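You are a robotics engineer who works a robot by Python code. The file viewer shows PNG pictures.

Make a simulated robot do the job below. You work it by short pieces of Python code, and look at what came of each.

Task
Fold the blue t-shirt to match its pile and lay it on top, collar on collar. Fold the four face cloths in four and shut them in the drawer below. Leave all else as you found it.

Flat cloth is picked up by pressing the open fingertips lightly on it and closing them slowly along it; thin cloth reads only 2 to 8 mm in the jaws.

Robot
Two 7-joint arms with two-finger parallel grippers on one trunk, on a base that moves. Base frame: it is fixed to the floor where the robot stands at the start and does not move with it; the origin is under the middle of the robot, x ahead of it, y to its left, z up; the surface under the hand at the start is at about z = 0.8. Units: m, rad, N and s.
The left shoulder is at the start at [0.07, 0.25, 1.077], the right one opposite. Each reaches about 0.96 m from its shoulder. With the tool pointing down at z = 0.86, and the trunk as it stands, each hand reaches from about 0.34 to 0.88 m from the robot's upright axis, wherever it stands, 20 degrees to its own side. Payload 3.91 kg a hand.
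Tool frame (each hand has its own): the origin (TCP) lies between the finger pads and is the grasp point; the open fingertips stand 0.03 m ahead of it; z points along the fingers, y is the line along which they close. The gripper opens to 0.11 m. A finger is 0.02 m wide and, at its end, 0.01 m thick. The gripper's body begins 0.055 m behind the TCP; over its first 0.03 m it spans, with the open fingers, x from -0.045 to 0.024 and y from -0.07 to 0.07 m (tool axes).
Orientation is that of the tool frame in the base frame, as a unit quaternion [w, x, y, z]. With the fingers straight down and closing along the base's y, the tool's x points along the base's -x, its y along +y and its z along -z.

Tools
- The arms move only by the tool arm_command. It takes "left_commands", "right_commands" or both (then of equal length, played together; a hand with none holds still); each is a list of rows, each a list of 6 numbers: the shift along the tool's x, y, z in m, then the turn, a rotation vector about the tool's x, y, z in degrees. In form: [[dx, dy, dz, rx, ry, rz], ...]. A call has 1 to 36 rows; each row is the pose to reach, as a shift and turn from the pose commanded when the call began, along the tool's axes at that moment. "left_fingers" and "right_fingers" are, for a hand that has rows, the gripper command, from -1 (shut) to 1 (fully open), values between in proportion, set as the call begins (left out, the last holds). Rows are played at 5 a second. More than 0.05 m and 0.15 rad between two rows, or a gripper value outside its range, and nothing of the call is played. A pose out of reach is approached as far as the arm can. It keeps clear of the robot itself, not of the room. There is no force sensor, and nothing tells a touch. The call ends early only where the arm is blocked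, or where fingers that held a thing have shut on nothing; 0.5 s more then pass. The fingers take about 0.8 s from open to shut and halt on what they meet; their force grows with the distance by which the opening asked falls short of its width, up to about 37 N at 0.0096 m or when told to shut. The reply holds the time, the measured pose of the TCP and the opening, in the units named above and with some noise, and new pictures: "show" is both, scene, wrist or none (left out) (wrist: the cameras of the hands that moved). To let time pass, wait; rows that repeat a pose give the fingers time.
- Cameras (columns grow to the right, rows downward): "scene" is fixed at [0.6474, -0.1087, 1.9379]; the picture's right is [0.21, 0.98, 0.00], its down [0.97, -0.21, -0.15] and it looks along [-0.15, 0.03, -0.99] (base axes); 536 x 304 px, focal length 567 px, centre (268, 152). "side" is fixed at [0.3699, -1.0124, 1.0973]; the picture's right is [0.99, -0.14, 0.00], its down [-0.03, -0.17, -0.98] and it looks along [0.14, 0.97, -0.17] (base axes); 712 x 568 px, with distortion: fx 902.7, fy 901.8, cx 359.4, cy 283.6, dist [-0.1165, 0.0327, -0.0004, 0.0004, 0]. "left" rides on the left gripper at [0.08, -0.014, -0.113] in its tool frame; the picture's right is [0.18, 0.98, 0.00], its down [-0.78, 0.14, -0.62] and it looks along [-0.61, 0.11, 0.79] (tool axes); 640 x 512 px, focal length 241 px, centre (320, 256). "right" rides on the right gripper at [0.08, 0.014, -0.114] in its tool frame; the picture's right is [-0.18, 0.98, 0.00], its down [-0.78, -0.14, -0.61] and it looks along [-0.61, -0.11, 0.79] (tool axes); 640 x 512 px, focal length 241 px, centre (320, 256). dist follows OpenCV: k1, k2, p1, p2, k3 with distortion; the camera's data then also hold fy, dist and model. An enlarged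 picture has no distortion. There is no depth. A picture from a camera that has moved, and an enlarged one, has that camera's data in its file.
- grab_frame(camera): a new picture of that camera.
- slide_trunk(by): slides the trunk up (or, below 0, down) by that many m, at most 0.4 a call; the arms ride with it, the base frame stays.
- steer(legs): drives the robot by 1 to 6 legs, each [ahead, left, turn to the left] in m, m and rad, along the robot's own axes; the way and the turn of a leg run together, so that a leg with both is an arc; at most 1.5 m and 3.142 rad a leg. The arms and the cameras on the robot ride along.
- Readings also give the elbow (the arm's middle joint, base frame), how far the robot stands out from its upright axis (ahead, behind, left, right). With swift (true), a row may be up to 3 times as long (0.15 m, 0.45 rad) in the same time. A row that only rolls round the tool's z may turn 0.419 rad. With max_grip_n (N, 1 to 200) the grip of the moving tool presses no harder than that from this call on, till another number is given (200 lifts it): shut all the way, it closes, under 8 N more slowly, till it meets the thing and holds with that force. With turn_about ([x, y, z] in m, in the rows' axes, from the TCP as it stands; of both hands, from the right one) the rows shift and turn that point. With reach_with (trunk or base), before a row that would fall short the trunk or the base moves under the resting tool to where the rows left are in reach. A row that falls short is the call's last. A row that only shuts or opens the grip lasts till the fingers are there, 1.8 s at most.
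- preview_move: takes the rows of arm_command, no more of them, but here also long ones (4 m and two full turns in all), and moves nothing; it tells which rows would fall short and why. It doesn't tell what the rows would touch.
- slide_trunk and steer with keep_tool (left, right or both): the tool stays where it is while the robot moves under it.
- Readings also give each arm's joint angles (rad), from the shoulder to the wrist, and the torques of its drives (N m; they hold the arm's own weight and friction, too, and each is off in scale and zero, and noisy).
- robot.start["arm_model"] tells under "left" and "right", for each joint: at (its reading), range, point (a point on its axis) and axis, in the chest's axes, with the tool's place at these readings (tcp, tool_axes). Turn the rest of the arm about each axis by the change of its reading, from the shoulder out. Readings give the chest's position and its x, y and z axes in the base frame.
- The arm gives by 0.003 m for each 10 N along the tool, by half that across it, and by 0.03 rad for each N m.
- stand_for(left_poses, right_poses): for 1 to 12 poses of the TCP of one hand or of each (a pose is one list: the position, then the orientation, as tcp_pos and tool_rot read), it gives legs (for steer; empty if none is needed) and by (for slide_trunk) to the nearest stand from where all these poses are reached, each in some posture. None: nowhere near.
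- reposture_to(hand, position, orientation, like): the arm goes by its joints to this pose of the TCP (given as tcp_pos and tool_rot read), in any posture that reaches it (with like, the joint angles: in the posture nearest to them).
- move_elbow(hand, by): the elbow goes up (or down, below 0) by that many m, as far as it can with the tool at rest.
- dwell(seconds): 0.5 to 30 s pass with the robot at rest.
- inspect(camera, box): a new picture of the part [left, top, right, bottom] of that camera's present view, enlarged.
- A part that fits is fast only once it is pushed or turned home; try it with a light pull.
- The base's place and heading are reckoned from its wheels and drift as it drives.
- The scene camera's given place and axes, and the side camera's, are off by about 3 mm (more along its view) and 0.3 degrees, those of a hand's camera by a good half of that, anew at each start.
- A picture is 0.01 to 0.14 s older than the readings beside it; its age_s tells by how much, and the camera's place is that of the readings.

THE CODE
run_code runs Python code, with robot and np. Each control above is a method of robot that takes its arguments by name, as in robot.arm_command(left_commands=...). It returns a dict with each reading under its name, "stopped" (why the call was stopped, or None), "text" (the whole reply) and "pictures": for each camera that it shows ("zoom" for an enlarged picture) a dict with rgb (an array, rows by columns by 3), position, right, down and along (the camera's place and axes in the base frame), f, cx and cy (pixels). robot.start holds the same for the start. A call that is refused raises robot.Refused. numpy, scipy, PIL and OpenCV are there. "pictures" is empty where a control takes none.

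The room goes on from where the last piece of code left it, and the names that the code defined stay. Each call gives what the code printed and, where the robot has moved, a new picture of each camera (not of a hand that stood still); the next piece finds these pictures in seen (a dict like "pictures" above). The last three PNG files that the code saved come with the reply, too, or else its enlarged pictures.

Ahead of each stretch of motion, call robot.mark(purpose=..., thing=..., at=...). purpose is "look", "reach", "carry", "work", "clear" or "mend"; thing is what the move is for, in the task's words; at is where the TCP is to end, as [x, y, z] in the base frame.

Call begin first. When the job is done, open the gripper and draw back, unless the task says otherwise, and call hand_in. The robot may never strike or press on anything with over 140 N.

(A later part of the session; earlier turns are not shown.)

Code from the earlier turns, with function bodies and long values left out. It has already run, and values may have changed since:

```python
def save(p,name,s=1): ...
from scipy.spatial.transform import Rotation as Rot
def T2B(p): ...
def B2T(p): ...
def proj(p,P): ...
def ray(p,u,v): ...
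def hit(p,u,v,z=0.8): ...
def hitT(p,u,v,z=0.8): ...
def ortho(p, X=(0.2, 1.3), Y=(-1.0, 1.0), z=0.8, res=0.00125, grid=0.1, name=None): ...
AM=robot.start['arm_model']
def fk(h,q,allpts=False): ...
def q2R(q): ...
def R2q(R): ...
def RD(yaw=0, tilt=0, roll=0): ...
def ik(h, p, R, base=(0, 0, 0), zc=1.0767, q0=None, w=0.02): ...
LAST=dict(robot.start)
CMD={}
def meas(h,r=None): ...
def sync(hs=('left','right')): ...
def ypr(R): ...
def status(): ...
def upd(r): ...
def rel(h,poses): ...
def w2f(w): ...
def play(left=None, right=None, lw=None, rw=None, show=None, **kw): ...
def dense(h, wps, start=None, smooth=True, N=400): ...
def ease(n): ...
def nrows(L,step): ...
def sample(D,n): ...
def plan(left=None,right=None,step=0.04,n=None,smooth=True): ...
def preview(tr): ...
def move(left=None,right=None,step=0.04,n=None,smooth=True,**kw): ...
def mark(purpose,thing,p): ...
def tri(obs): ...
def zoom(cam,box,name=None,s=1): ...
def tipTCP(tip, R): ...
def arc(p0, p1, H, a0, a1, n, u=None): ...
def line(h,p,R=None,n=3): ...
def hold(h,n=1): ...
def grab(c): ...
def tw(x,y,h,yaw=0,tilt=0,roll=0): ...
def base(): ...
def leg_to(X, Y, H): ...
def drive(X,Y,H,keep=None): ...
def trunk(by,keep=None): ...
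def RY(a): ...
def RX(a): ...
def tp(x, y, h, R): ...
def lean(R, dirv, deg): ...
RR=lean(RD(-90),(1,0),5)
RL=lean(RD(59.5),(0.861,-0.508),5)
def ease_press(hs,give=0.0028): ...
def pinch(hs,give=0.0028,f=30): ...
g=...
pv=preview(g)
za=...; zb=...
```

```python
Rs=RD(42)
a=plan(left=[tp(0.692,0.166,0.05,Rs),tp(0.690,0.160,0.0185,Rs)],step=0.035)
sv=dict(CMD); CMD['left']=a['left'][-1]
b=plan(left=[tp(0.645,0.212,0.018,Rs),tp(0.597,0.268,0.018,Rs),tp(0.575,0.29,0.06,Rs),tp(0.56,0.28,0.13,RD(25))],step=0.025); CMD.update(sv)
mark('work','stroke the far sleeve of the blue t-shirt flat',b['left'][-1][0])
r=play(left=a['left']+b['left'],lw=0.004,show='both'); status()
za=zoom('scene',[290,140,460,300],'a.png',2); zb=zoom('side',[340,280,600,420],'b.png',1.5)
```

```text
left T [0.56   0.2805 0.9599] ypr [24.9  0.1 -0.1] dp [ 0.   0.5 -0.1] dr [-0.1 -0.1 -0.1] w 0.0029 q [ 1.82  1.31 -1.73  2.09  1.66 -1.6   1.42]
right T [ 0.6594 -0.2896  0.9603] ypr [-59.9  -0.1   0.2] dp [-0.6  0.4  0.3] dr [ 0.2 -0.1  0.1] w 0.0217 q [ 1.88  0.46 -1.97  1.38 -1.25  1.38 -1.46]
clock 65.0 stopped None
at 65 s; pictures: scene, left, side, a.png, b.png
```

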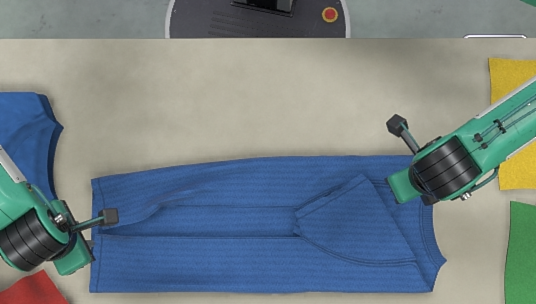

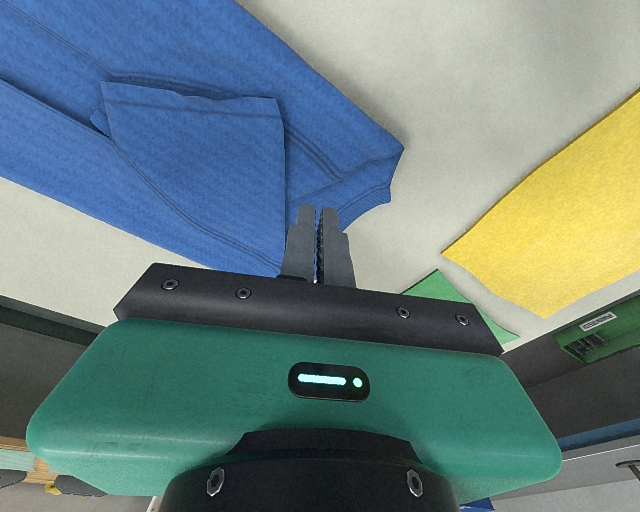

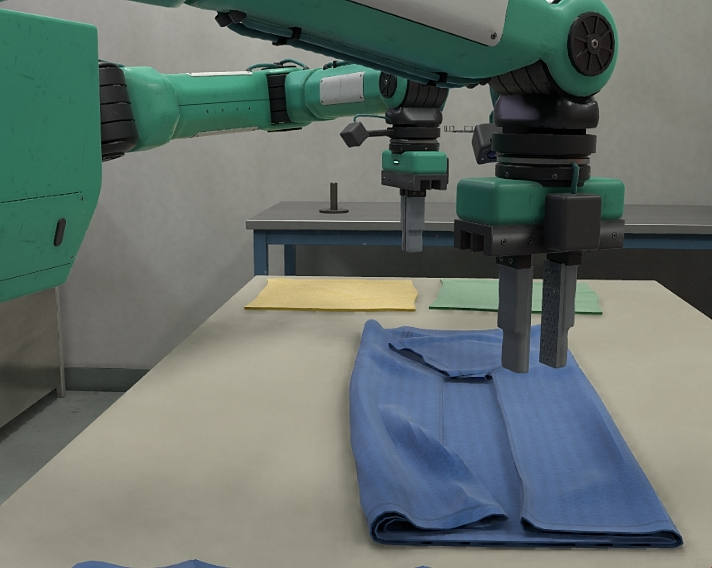

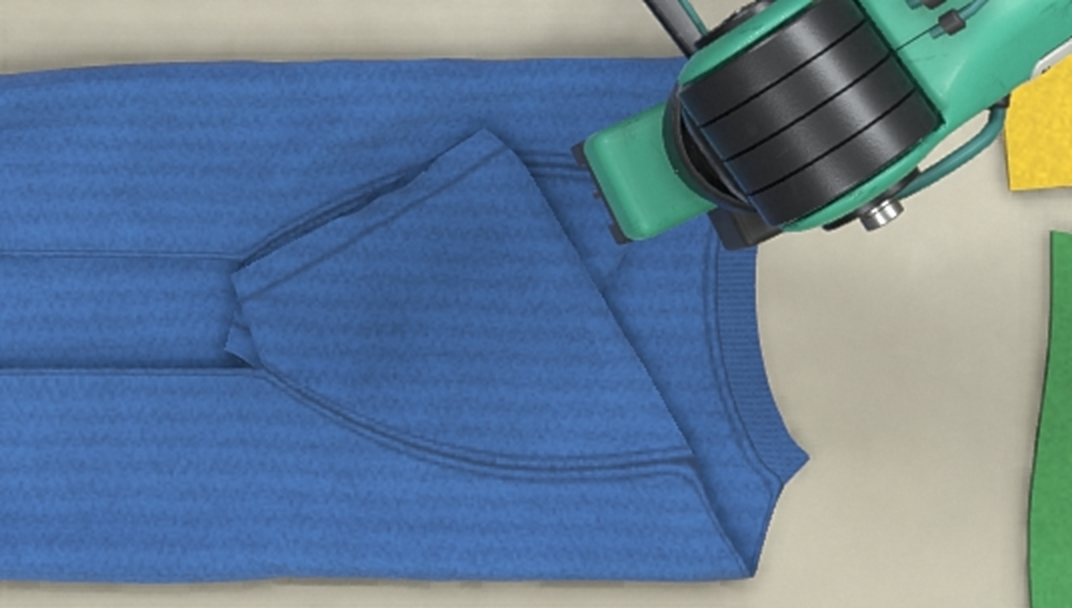

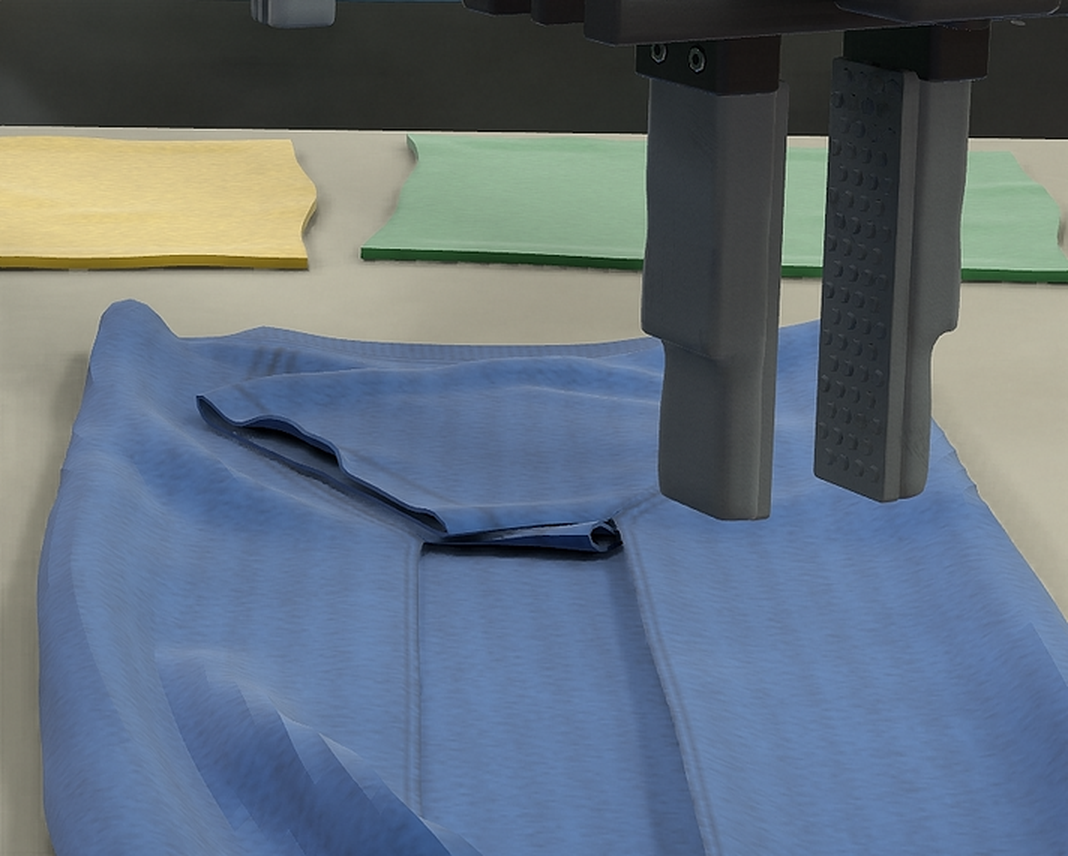

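```python
def segd(a,b,c,d):
    t=np.linspace(0,1,12)[:,None]; A=a+(b-a)*t; B=c+(d-c)*t
    return np.linalg.norm(A[:,None]-B[None],axis=2).min()
def caps(h,p,R,pts):
    p=np.array(p); s=-1 if h=='left' else 1
    cam=p+R@np.array([0.08,0.014*s,-0.113])
    return [(pts[1],pts[3],0.06),(pts[3],pts[5],0.052),(pts[5],p-0.12*R[:,2],0.05),(p-0.085*R[:,2]+0.045*R[:,1]-0.008*R[:,0],p-0.085*R[:,2]-0.045*R[:,1]-0.008*R[:,0],0.04),(cam,cam,0.025),(p-0.05*R[:,2],p+0.02*R[:,2],0.02)]
def chestd(C,b,zc):
    Rb=Rot.from_euler('z',b[2],degrees=True).as_matrix(); m=9
    for a,c,r in C[1:]:
        for t in np.linspace(0,1,8):
            x=Rb.T@(a+(c-a)*t-np.array([b[0],b[1],zc]))
            d=np.maximum(np.abs(x-np.array([0.06,0,0.0]))-np.array([0.14,0.14,0.19]),0); m=min(m,np.linalg.norm(d)-r)
    return m
def pair(pl,pr,b,zc,q0=(None,None)):
    out={}; C={}
    for h,P,q in (('left',pl,q0[0]),('right',pr,q0[1])):
        q,e,er,pts=ik(h,P[0],P[1],b,zc,q0=q); out[h]=(q,e+0.1*er); C[h]=caps(h,P[0],P[1],pts)
    d=min(segd(a,b_,c,d_)-r-s for a,b_,r in C['left'] for c,d_,s in C['right'])
    return out,d,min(chestd(C['left'],b,zc),chestd(C['right'],b,zc))
RnL=lean(RD(0,14),(0,-1),9); RnR=lean(RD(-180,6),(0,-1),7)
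print(ypr(RnL),RnL[:,2],RnR[:,2])
qL=np.array(AM['left']['at']); qR=np.array([1.65,0.3,-1.7,1.0,-1.4,1.5,0.3])
for nm,pl,pr,Ys in [('start',tp(0.577,-0.295,0,RnL),tp(0.73,-0.295,0,RnR),(-0.45,-0.35,-0.25,-0.15,-0.05)),('end',tp(0.56,0.325,0.05,RX(-58)@RnL),tp(0.715,0.325,0.05,RX(-58)@RnR),(-0.05,0.05,0.15,0.25,0.35))]:
  for X in (0.03,0.10):
    for H in (-10,10,25):
        s=f'{nm} X{X} H{H}: '
        for Y in Ys:
            o,d,cd=pair(pl,pr,(X,Y,H),1.111,(qL,qR)); e=max(o['left'][1],o['right'][1])
            s+=f' | Y{Y} '+('  ok ' if e<0.002 else f'{e:.3f}')+f' d{d:.2f} c{cd:.2f}'
        print(s)
```

```text
[-2.2336 13.8242  9.2708] [ 0.2419  0.1518 -0.9583] [-0.1045  0.1212 -0.9871]
start X0.03 H-10:  | Y-0.45 0.046 d0.05 c0.17 | Y-0.35   ok  d0.01 c0.18 | Y-0.25   ok  d0.02 c0.22 | Y-0.15   ok  d0.01 c0.23 | Y-0.05   ok  d-0.01 c0.21
start X0.03 H10:  | Y-0.45   ok  d0.08 c0.22 | Y-0.35   ok  d0.08 c0.21 | Y-0.25   ok  d0.07 c0.19 | Y-0.15   ok  d0.06 c0.18 | Y-0.05 0.059 d0.06 c0.17
start X0.03 H25:  | Y-0.45   ok  d0.10 c0.22 | Y-0.35   ok  d0.10 c0.18 | Y-0.25   ok  d0.09 c0.17 | Y-0.15 0.069 d0.09 c0.14 | Y-0.05 0.144 d0.07 c0.12
start X0.1 H-10:  | Y-0.45 0.008 d0.07 c0.12 | Y-0.35   ok  d0.07 c0.13 | Y-0.25   ok  d0.07 c0.15 | Y-0.15   ok  d0.05 c0.17 | Y-0.05   ok  d0.03 c0.19
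start X0.1 H10:  | Y-0.45   ok  d0.10 c0.16 | Y-0.35   ok  d0.10 c0.14 | Y-0.25   ok  d0.10 c0.12 | Y-0.15   ok  d0.08 c0.14 | Y-0.05 0.051 d0.08 c0.14
start X0.1 H25:  | Y-0.45   ok  d0.10 c0.16 | Y-0.35   ok  d0.10 c0.12 | Y-0.25   ok  d0.10 c0.10 | Y-0.15 0.053 d0.10 c0.10 | Y-0.05 0.130 d0.08 c0.08
end X0.03 H-10:  | Y-0.05 0.322 d0.06 c0.18 | Y0.05 0.250 d0.05 c0.18 | Y0.15 0.181 d0.04 c0.18 | Y0.25 0.115 d0.02 c0.17 | Y0.35 0.052 d0.00 c0.18
end X0.03 H10:  | Y-0.05 0.206 d0.05 c0.18 | Y0.05 0.137 d0.04 c0.18 | Y0.15 0.069 d0.02 c0.18 | Y0.25 0.011 d0.01 c0.18 | Y0.35   ok  d0.04 c0.20
end X0.03 H25:  | Y-0.05 0.132 d0.03 c0.18 | Y0.05 0.066 d0.02 c0.18 | Y0.15 0.012 d0.03 c0.20 | Y0.25   ok  d0.06 c0.22 | Y0.35   ok  d0.08 c0.18
end X0.1 H-10:  | Y-0.05 0.304 d0.07 c0.18 | Y0.05 0.230 d0.06 c0.18 | Y0.15 0.158 d0.06 c0.17 | Y0.25 0.085 d0.04 c0.11 | Y0.35 0.023 d0.04 c0.11
end X0.1 H10:  | Y-0.05 0.187 d0.07 c0.18 | Y0.05 0.112 d0.06 c0.18 | Y0.15 0.043 d0.05 c0.17 | Y0.25   ok  d0.06 c0.14 | Y0.35   ok  d0.08 c0.13
end X0.1 H25:  | Y-0.05 0.106 d0.06 c0.18 | Y0.05 0.038 d0.05 c0.18 | Y0.15   ok  d0.07 c0.20 | Y0.25   ok  d0.09 c0.16 | Y0.35   ok  d0.10 c0.11
at 65 s; pictures: none, as the robot has not moved
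```

```python
RnL=lean(RD(0,16),(0,-1),9); RnR=lean(RD(0,-3),(0,-1),7)
def chk(seq,q=None,zc=1.111):
    q=q or (np.array(AM['left']['at']),np.array(AM['right']['at']))
    for item in seq:
        pl,pr,b=item[:3]; z=item[3] if len(item)>3 else zc
        o,d,cd=pair(pl,pr,b,z,q); q=(o['left'][0],o['right'][0])
        print(b,'L',q[0].round(2),round(o['left'][1],3),'R',q[1].round(2),round(o['right'][1],3),f'd{d:.3f} c{cd:.2f}')
    return q
b1=(0.11,-0.24,20); b2=(0.11,0.19,20)
q=chk([(tp(0.577,-0.295,0,RnL),tp(0.733,-0.295,0,RnR),b1),
 (tp(0.573,-0.19,0.2,RX(-22)@RnL),tp(0.729,-0.19,0.2,RX(-22)@RnR),b1),
 (tp(0.573,0.24,0.2,RX(-22)@RnL),tp(0.729,0.24,0.2,RX(-22)@RnR),b2),
 (tp(0.565,0.29,0.13,RX(-42)@RnL),tp(0.721,0.29,0.13,RX(-42)@RnR),b2),
 (tp(0.565,0.325,0.05,RX(-58)@RnL),tp(0.721,0.325,0.05,RX(-58)@RnR),b2)])
SC=T2B([0.5785,-0.9094,1.0973])
print(proj(seen['right'] if 'right' in seen else grab('right'),SC))
save(grab('right'),'a.png',2)
```

```text
(0.11, -0.24, 20) L [ 1.47 -0.25 -1.76  1.62  1.18 -1.56  1.54] 0.0 R [ 1.38  0.94 -1.56  1.79 -1.62  1.36 -1.95] 0.0 d0.048 c0.09
(0.11, -0.24, 20) L [ 1.59  0.2  -1.33  1.95  1.44 -1.52  1.43] 0.0 R [ 1.75  0.49 -1.57  1.51 -1.42  1.93 -1.76] 0.0 d0.048 c0.12
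(0.11, 0.19, 20) L [ 1.59  0.2  -1.33  1.95  1.44 -1.52  1.43] 0.0 R [ 1.75  0.49 -1.57  1.51 -1.42  1.93 -1.76] 0.0 d0.048 c0.12
(0.11, 0.19, 20) L [ 1.29  0.5  -1.29  2.1   1.37 -1.19  1.28] 0.0 R [ 1.75  0.18 -1.88  1.26 -1.37  1.98 -1.76] 0.0 d0.048 c0.14
(0.11, 0.19, 20) L [ 1.01  0.68 -1.26  2.04  1.46 -0.86  0.95] 0.0 R [ 1.67 -0.16 -2.27  0.88 -1.23  1.98 -1.9 ] 0.0 d0.048 c0.17
(array([135.022 , 591.1471]), np.float64(0.3716999056055507))
at 65 s; pictures: a.png
```

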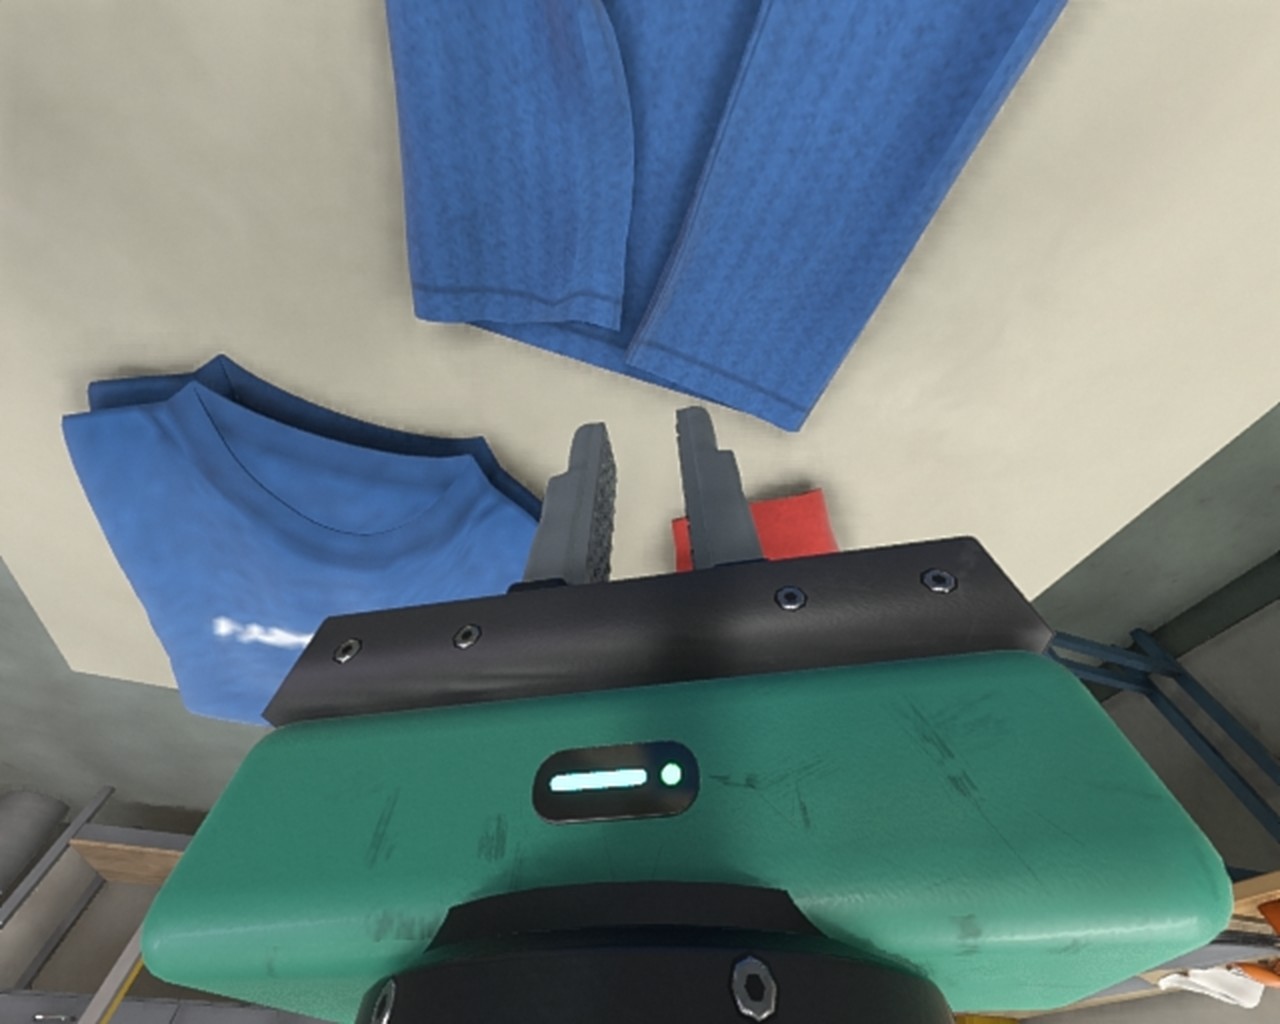

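```python
mark('reach','the blue t-shirt: hem',(0.577,-0.295,0.835))
drive(0.11,-0.245,20,keep='both'); status()
f=plan(left=[tp(0.55,0.0,0.12,RD(10,10)),tp(0.565,-0.24,0.10,lean(RD(0,16),(0,-1),7)),tp(0.577,-0.293,0.06,RnL)],right=[tp(0.733,-0.293,0.11,lean(RD(-10,-3),(0,-1),5)),tp(0.733,-0.293,0.06,RnR)],step=0.048)
pv=preview(f)
if 'every row' in pv['text']:
    r=play(**f,lw=0.046,rw=0.042,show='both'); status(); L4=r['pictures']
    ortho(L4['left'],X=(0.4,0.8),Y=(-0.45,-0.15),z=0.808,res=0.0004,grid=0.02,name='a.png')
    ortho(L4['right'],X=(0.55,0.9),Y=(-0.45,-0.15),z=0.808,res=0.0004,grid=0.02,name='b.png')
```

```text
base [ 0.1064 -0.2458 19.3822] None
left T [0.563  0.2791 0.9596] ypr [24.9 -0.2 -0.3] dp [0. 0. 0.] dr [0. 0. 0.] w 0.0029 q [ 1.75  0.97 -1.71  1.69  1.67 -1.56  0.8 ]
right T [ 0.6599 -0.2921  0.9608] ypr [-60.2   0.1   0.1] dp [0. 0. 0.] dr [0. 0. 0.] w 0.0217 q [ 2.08  0.84 -2.08  2.05 -1.33  1.32 -0.66]
clock 71.0 stopped None
preview 15 rows: every row is in reach
left T [ 0.5684 -0.2972  0.8882] ypr [-2.6 15.8  9.7] dp [-0.3  0.3 -0.3] dr [ 0.3 -0.1  0.1] w 0.0458 q [ 1.69 -0.23 -1.76  1.68  1.38 -1.5   1.58]
right T [ 0.7352 -0.2965  0.8901] ypr [ 0.3 -2.7  7.2] dp [0.6 0.1 0.4] dr [ 0.2 -0.2 -0.1] w 0.0418 q [ 1.84  0.88 -2.01  1.82 -1.37  1.2  -1.94]
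clock 75.1 stopped None
at 75 s; pictures: scene, right, left, side, a.png, b.png
```

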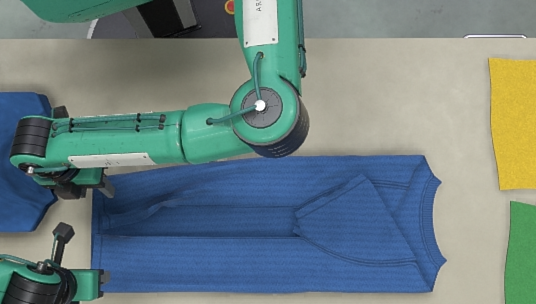

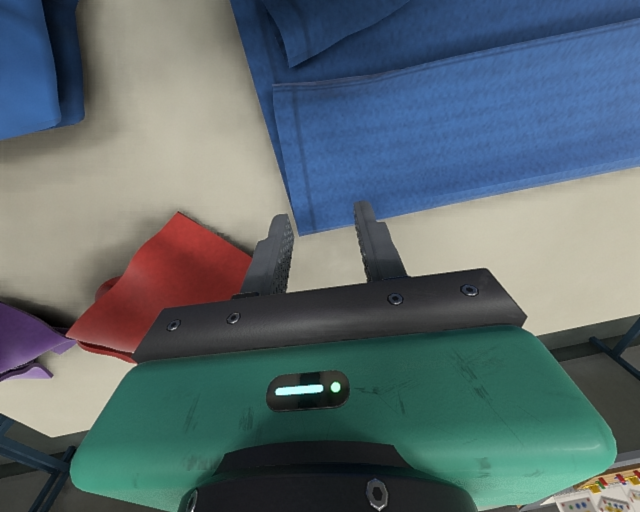

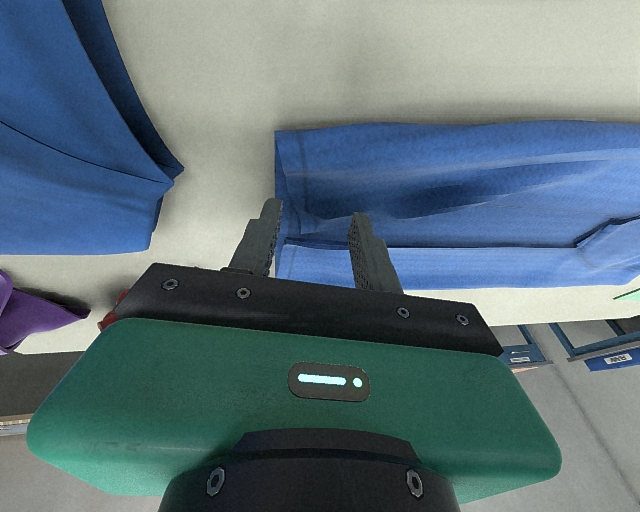

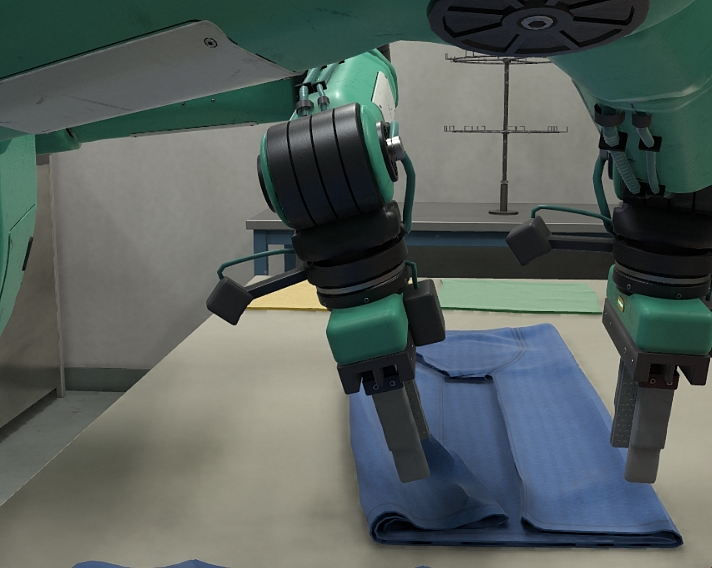

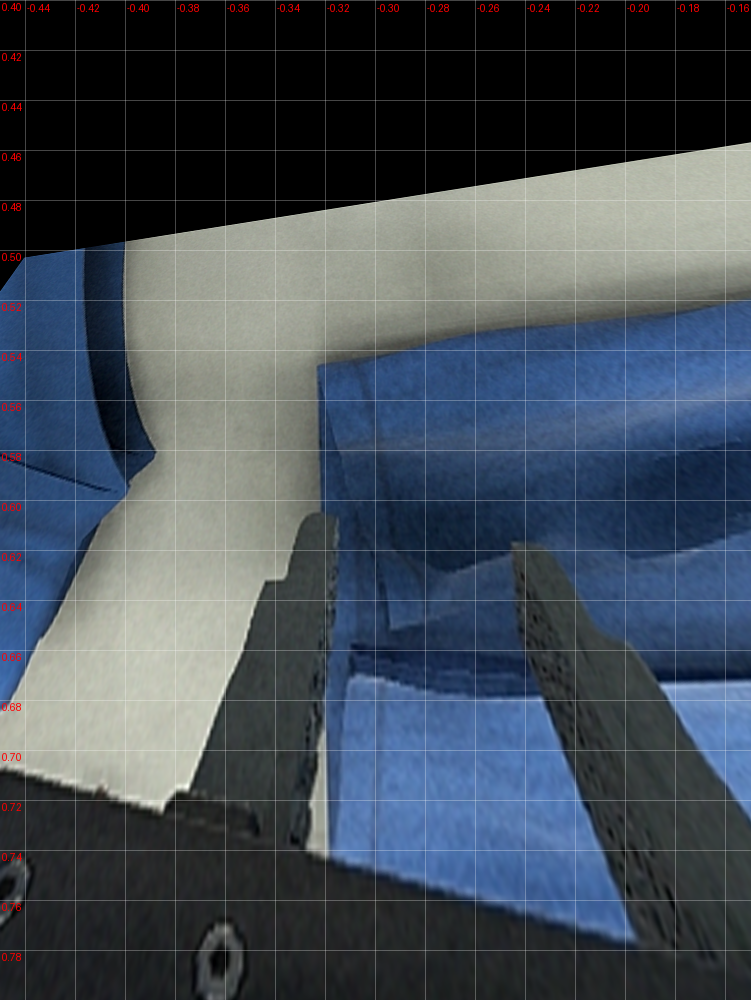

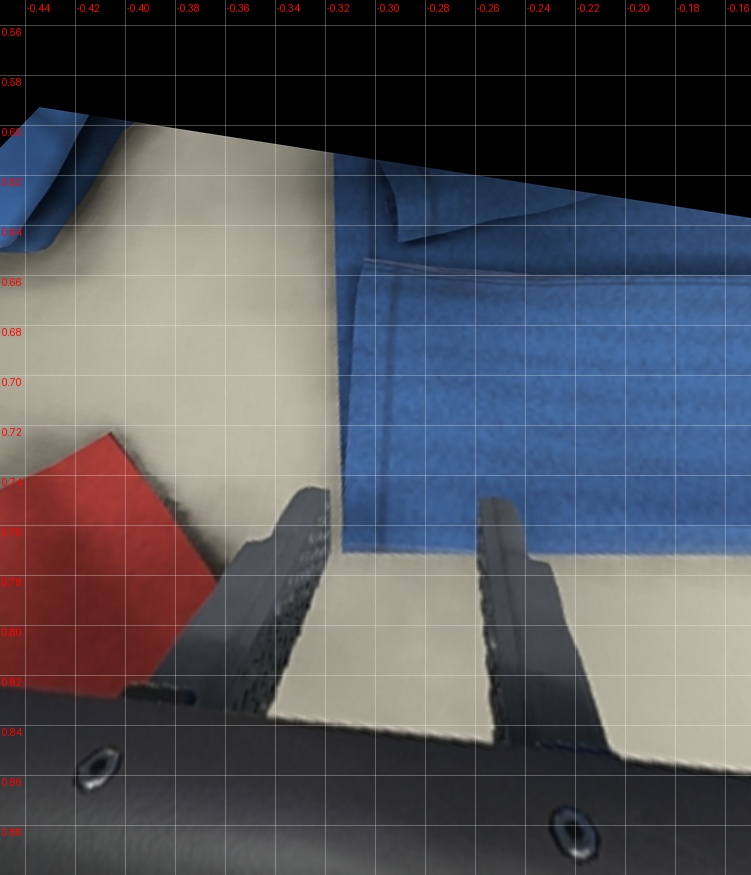

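```python
pL=tp(0.582,-0.301,0.005,RnL); pR=tp(0.737,-0.295,0.0025,RnR)
r=play(left=line('left',*pL,n=4),right=line('right',*pR,n=4)); status()
zoom('side',[350,430,700,568],'a.png',1.5)
```

```text
left T [ 0.5728 -0.3048  0.8382] ypr [-2.4 16.   9.1] dp [-1.   0.7  4.7] dr [-0.3 -0.2  0.1] w 0.0449 q [ 1.62 -0.27 -1.85  1.62  1.31 -1.43  1.59]
right T [ 0.7383 -0.2978  0.8387] ypr [ 0.3 -2.3  6.9] dp [-0.3  0.9  6.5] dr [-0.1 -0.6 -0. ] w 0.0418 q [ 1.76  0.85 -2.05  1.78 -1.43  1.12 -1.95]
clock 76.5 stopped None
at 77 s; pictures: scene, right, left, side, a.png
```

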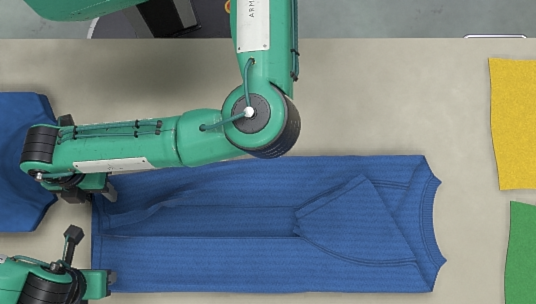

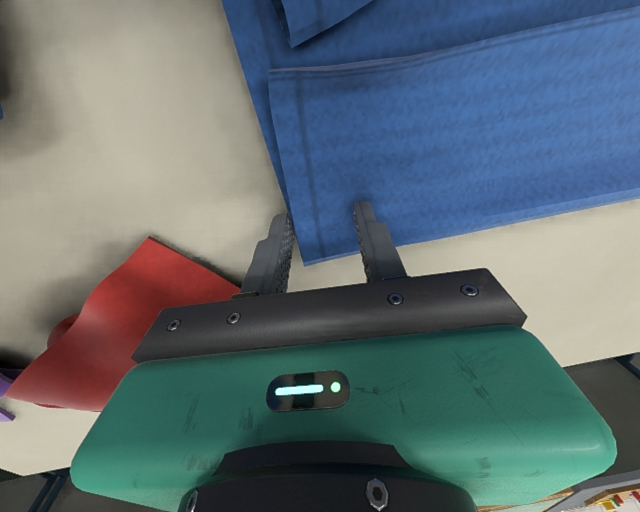

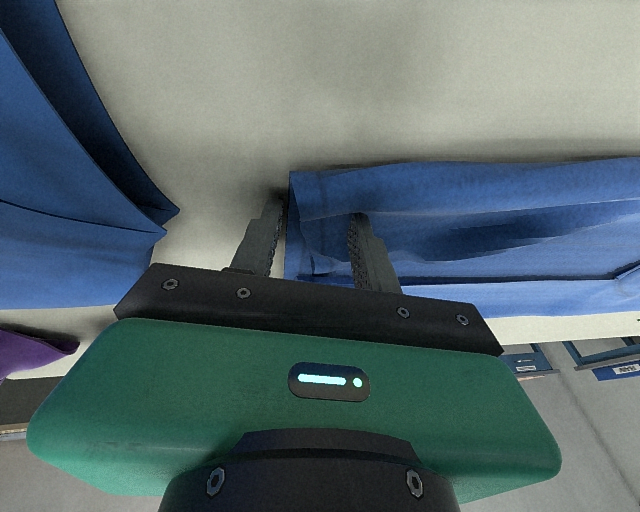

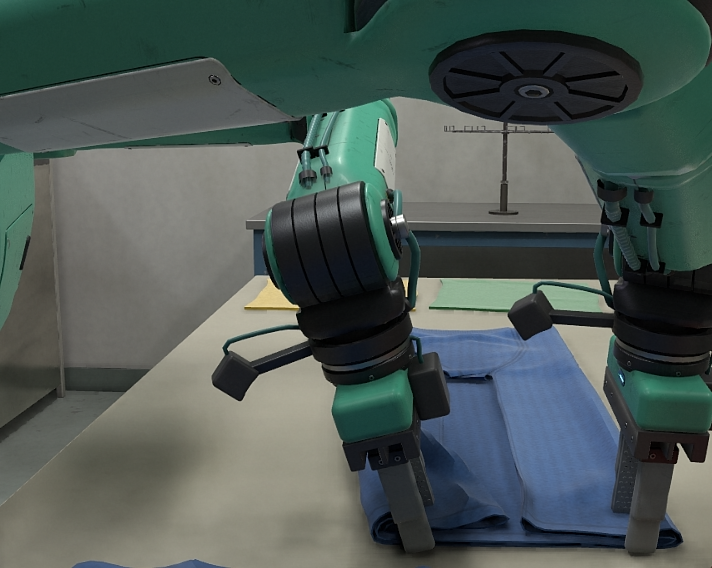

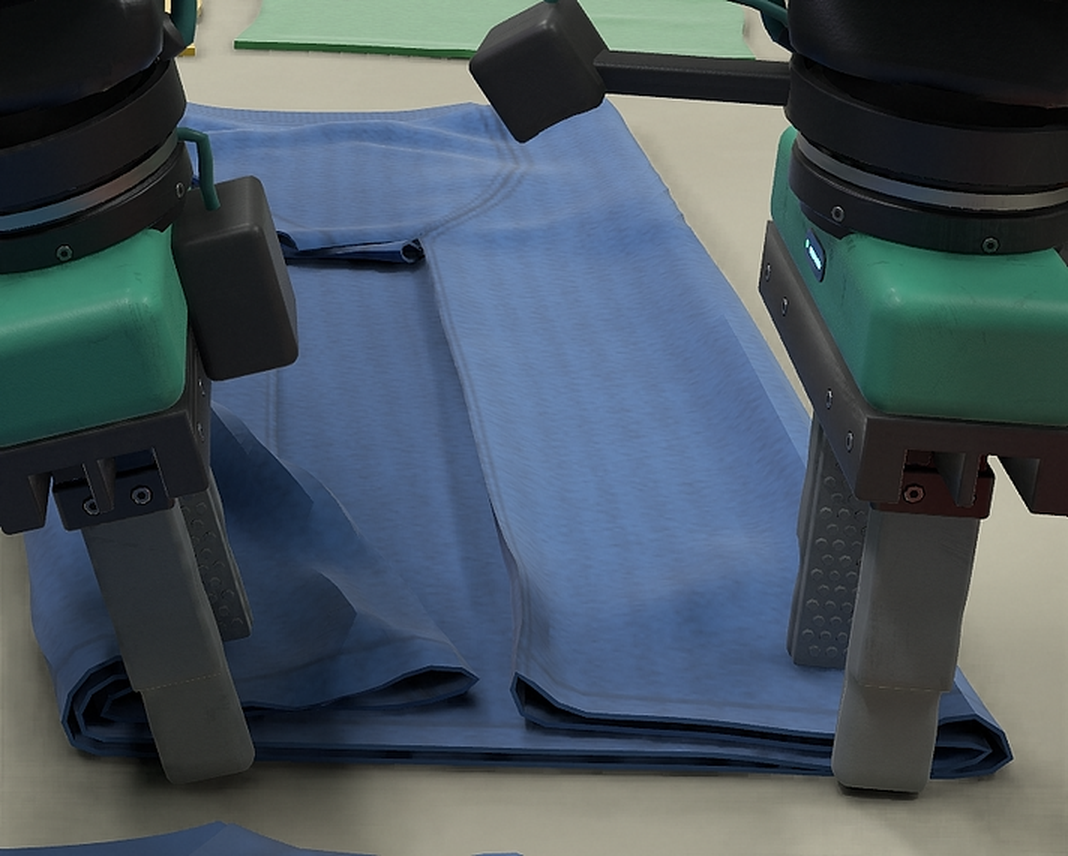

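```python
pinch(('left','right'),give=0.0032); status()
if min(LAST['left_grip_width'],LAST['right_grip_width'])>0.003:
    f=plan(left=[tp(0.581,-0.275,0.09,RX(-8)@RnL),tp(0.58,-0.195,0.20,RX(-22)@RnL)],right=[tp(0.736,-0.27,0.09,RX(-8)@RnR),tp(0.735,-0.19,0.20,RX(-22)@RnR)],step=0.03)
    pv=preview(f)
    if 'every row' in pv['text']:
        mark('work','fold the blue t-shirt in half, hem to collar',(0.57,0.345,0.87))
        r=play(**f); status()
```

```text
left T [ 0.5732 -0.3052  0.8375] ypr [-2.7 16.   9.6] dp [-0.6  0.3  2.5] dr [ 0.2 -0.2 -0.1] w 0.0041 q [ 1.62 -0.27 -1.85  1.62  1.31 -1.44  1.59]
right T [ 0.7395 -0.2972  0.8374] ypr [ 0.6 -2.7  7.1] dp [0.9 1.4 1.9] dr [ 0.1 -0.3  0.2] w 0.0072 q [ 1.76  0.85 -2.04  1.78 -1.42  1.12 -1.96]
clock 79.3 stopped None
preview 10 rows: every row is in reach
left T [ 0.5709 -0.1891  1.027 ] ypr [  3.3  15.4 -13.2] dp [-0.9 -0.6 -1.1] dr [ 0.3  0.2 -0.3] w 0.0038 q [ 1.74  0.23 -1.47  1.95  1.53 -1.38  1.44]
right T [ 0.7373 -0.1816  1.0294] ypr [ -0.8  -3.  -14.9] dp [0.7 0.6 0.5] dr [0.1 0.1 0. ] w 0.0064 q [ 2.01  0.42 -1.96  1.48 -1.17  1.68 -1.84]
clock 82.5 stopped None
at 83 s; pictures: scene, right, left, side
```

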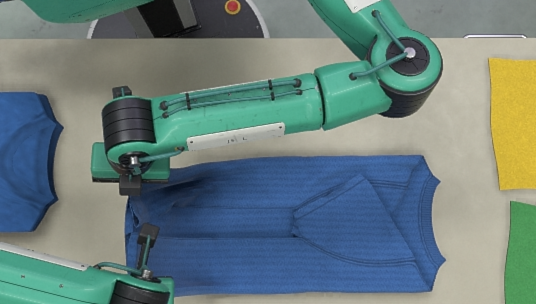

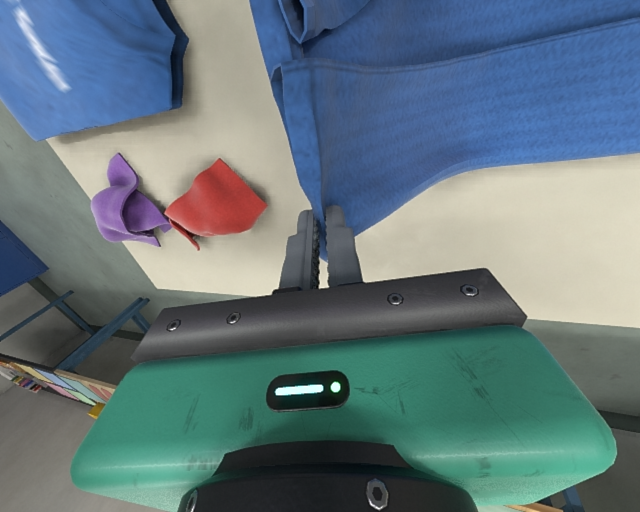

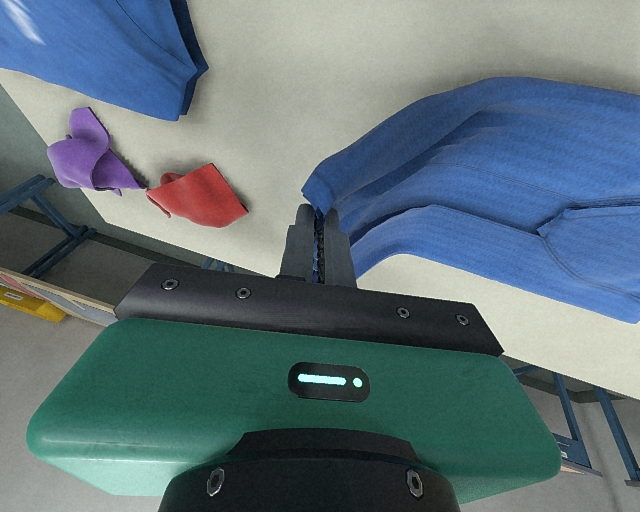

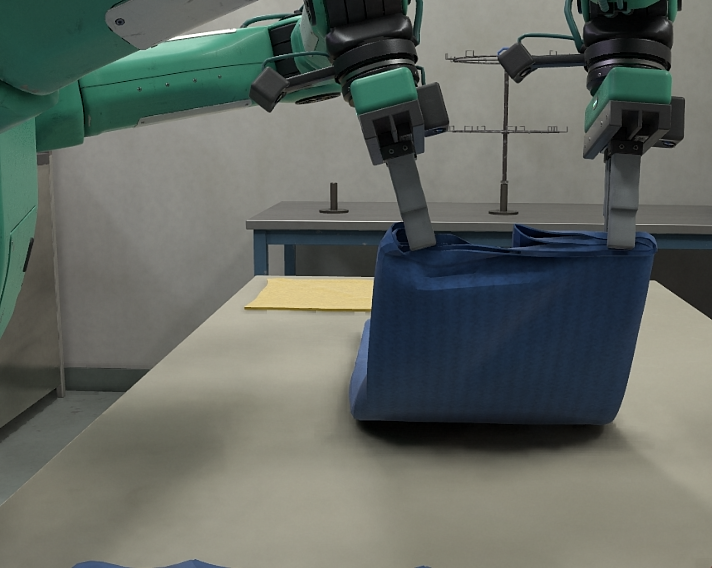

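```python
b=base(); drive(b[0],b[1]+0.415,b[2]); status()
f=plan(left=[tp(0.573,0.272,0.135,RX(-40)@RnL),tp(0.570,0.295,0.06,RX(-56)@RnL)],right=[tp(0.729,0.276,0.135,RX(-40)@RnR),tp(0.726,0.297,0.06,RX(-54)@RnR)],step=0.03)
pv=preview(f)
if 'every row' in pv['text']:
    r=play(**f,show='both'); status()
    ortho(r['pictures']['scene'],X=(0.4,0.8),Y=(-0.1,0.55),z=0.82,res=0.0005,grid=0.05,name='a.png')
```

```text
base [ 0.1059  0.1673 18.4081] None
left T [0.5718 0.2195 1.0269] ypr [  2.8  15.3 -13.2] dp [0. 0. 0.] dr [0. 0. 0.] w 0.0038 q [ 1.74  0.23 -1.47  1.95  1.53 -1.38  1.44]
right T [0.7375 0.2249 1.0293] ypr [ -1.5  -3.1 -15.1] dp [0. 0. 0.] dr [0. 0. 0.] w 0.0064 q [ 2.01  0.42 -1.96  1.48 -1.17  1.68 -1.84]
clock 85.5 stopped None
preview 9 rows: every row is in reach
left T [0.5628 0.3158 0.8798] ypr [ 11.9  11.  -48.3] dp [ 1.1 -0.2  0.1] dr [-0.2 -0.2  0. ] w 0.0038 q [ 1.21  0.7  -1.45  2.07  1.46 -0.76  1.06]
right T [0.7279 0.318  0.8803] ypr [ -2.3  -1.8 -47. ] dp [ 0.3 -0.9 -0.1] dr [-0.  -0.3 -0.1] w 0.0058 q [ 1.7  -0.1  -2.18  0.96 -1.28  1.96 -1.87]
clock 88.5 stopped None
at 89 s; pictures: scene, right, left, side, a.png
```

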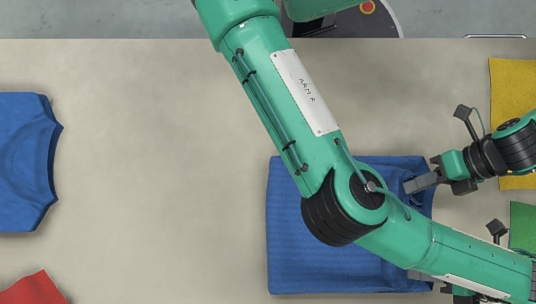

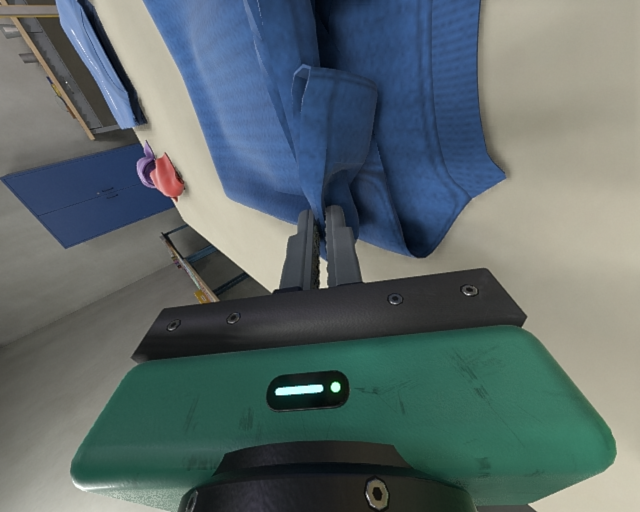

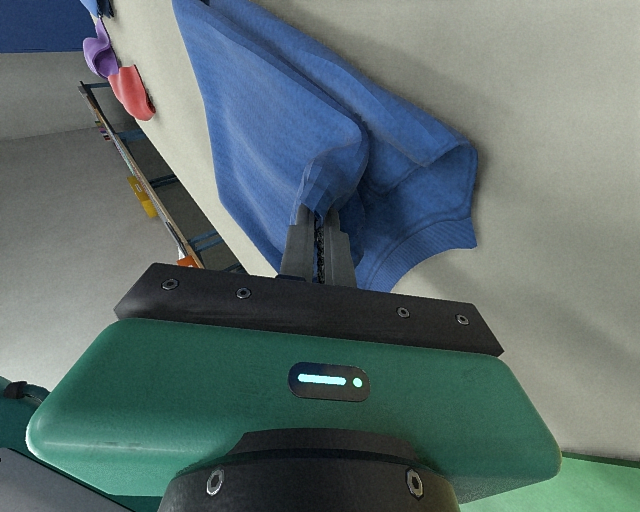

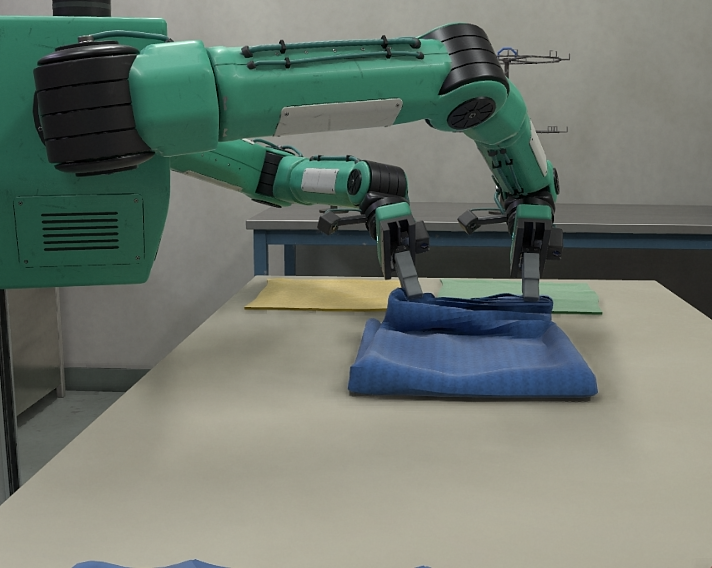

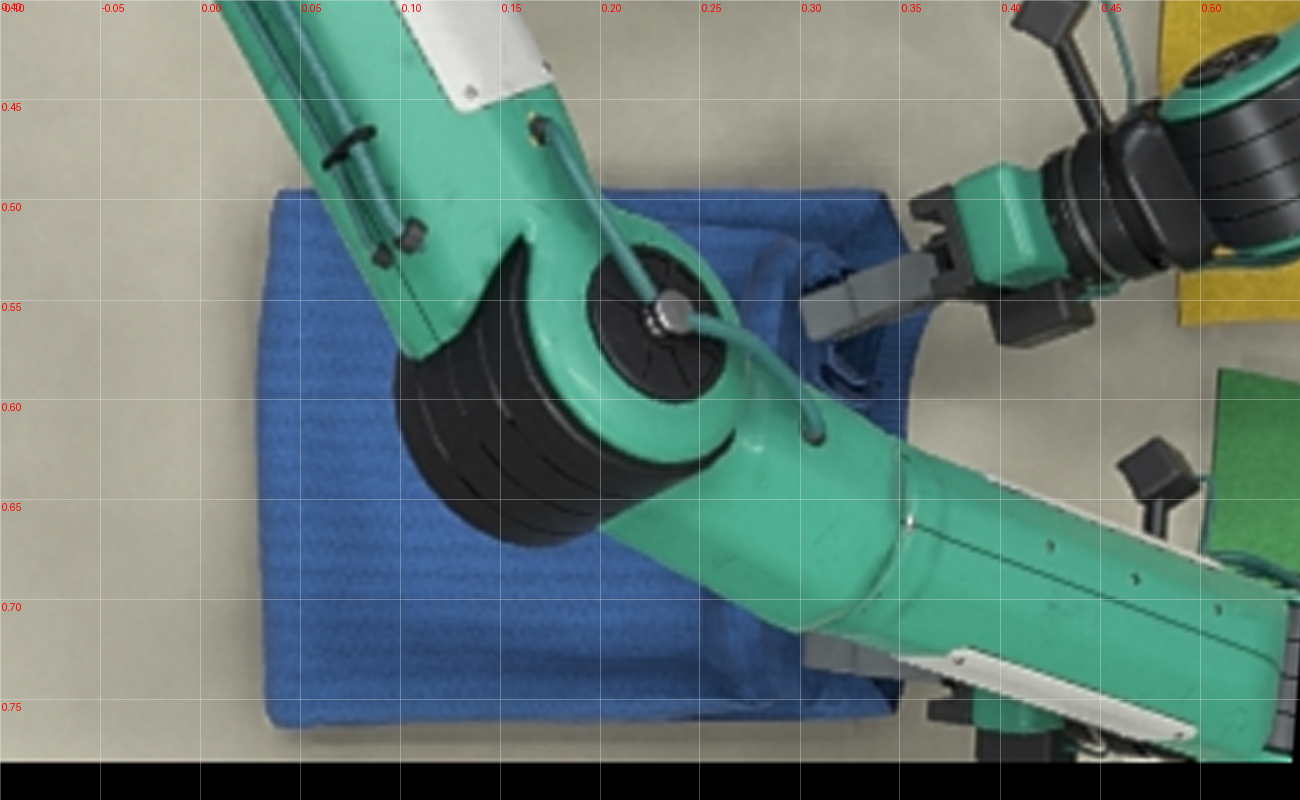

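```python
f=plan(left=[tp(0.570,0.303,0.046,RX(-57)@RnL)],right=[tp(0.726,0.303,0.046,RX(-55)@RnR)],n=2)
sv=dict(CMD); CMD['left']=f['left'][-1]; CMD['right']=f['right'][-1]
g=plan(left=[tp(0.567,0.345,0.065,RX(-50)@RnL),tp(0.55,0.35,0.11,RX(-28)@RnL),tp(0.53,0.30,0.15,RD(0,10))],right=[tp(0.726,0.343,0.065,RX(-47)@RnR),tp(0.73,0.345,0.11,RX(-25)@RnR),tp(0.735,0.29,0.15,RD(0,0))],step=0.04)
CMD.update(sv)
pv=preview({h:f[h]+g[h] for h in f})
if 'every row' in pv['text']:
    play(**f)
    mark('clear','let go of the hem of the blue t-shirt',g['left'][-1][0])
    play(left=hold('left'),right=hold('right'),lw=0.024,rw=0.026)
    r=play(**g,show='both'); status()
    zoom('side',[330,280,620,420],'a.png',1.5)
```

```text
preview 11 rows: every row is in reach
left T [0.5258 0.2996 0.9794] ypr [-0.  10.3 -0.1] dp [ 1.  -0.4 -0.1] dr [-0.1 -0.3 -0.1] w 0.0238 q [ 1.72  0.35 -1.55  2.1   1.55 -1.54  1.42]
right T [0.7349 0.2888 0.9797] ypr [-0.  -0.   0.2] dp [-0.1 -1.2 -0.3] dr [ 0.2  0.  -0. ] w 0.0258 q [ 1.9   0.41 -1.9   1.52 -1.25  1.4  -1.78]
clock 93.3 stopped None
at 93 s; pictures: scene, right, left, side, a.png
```

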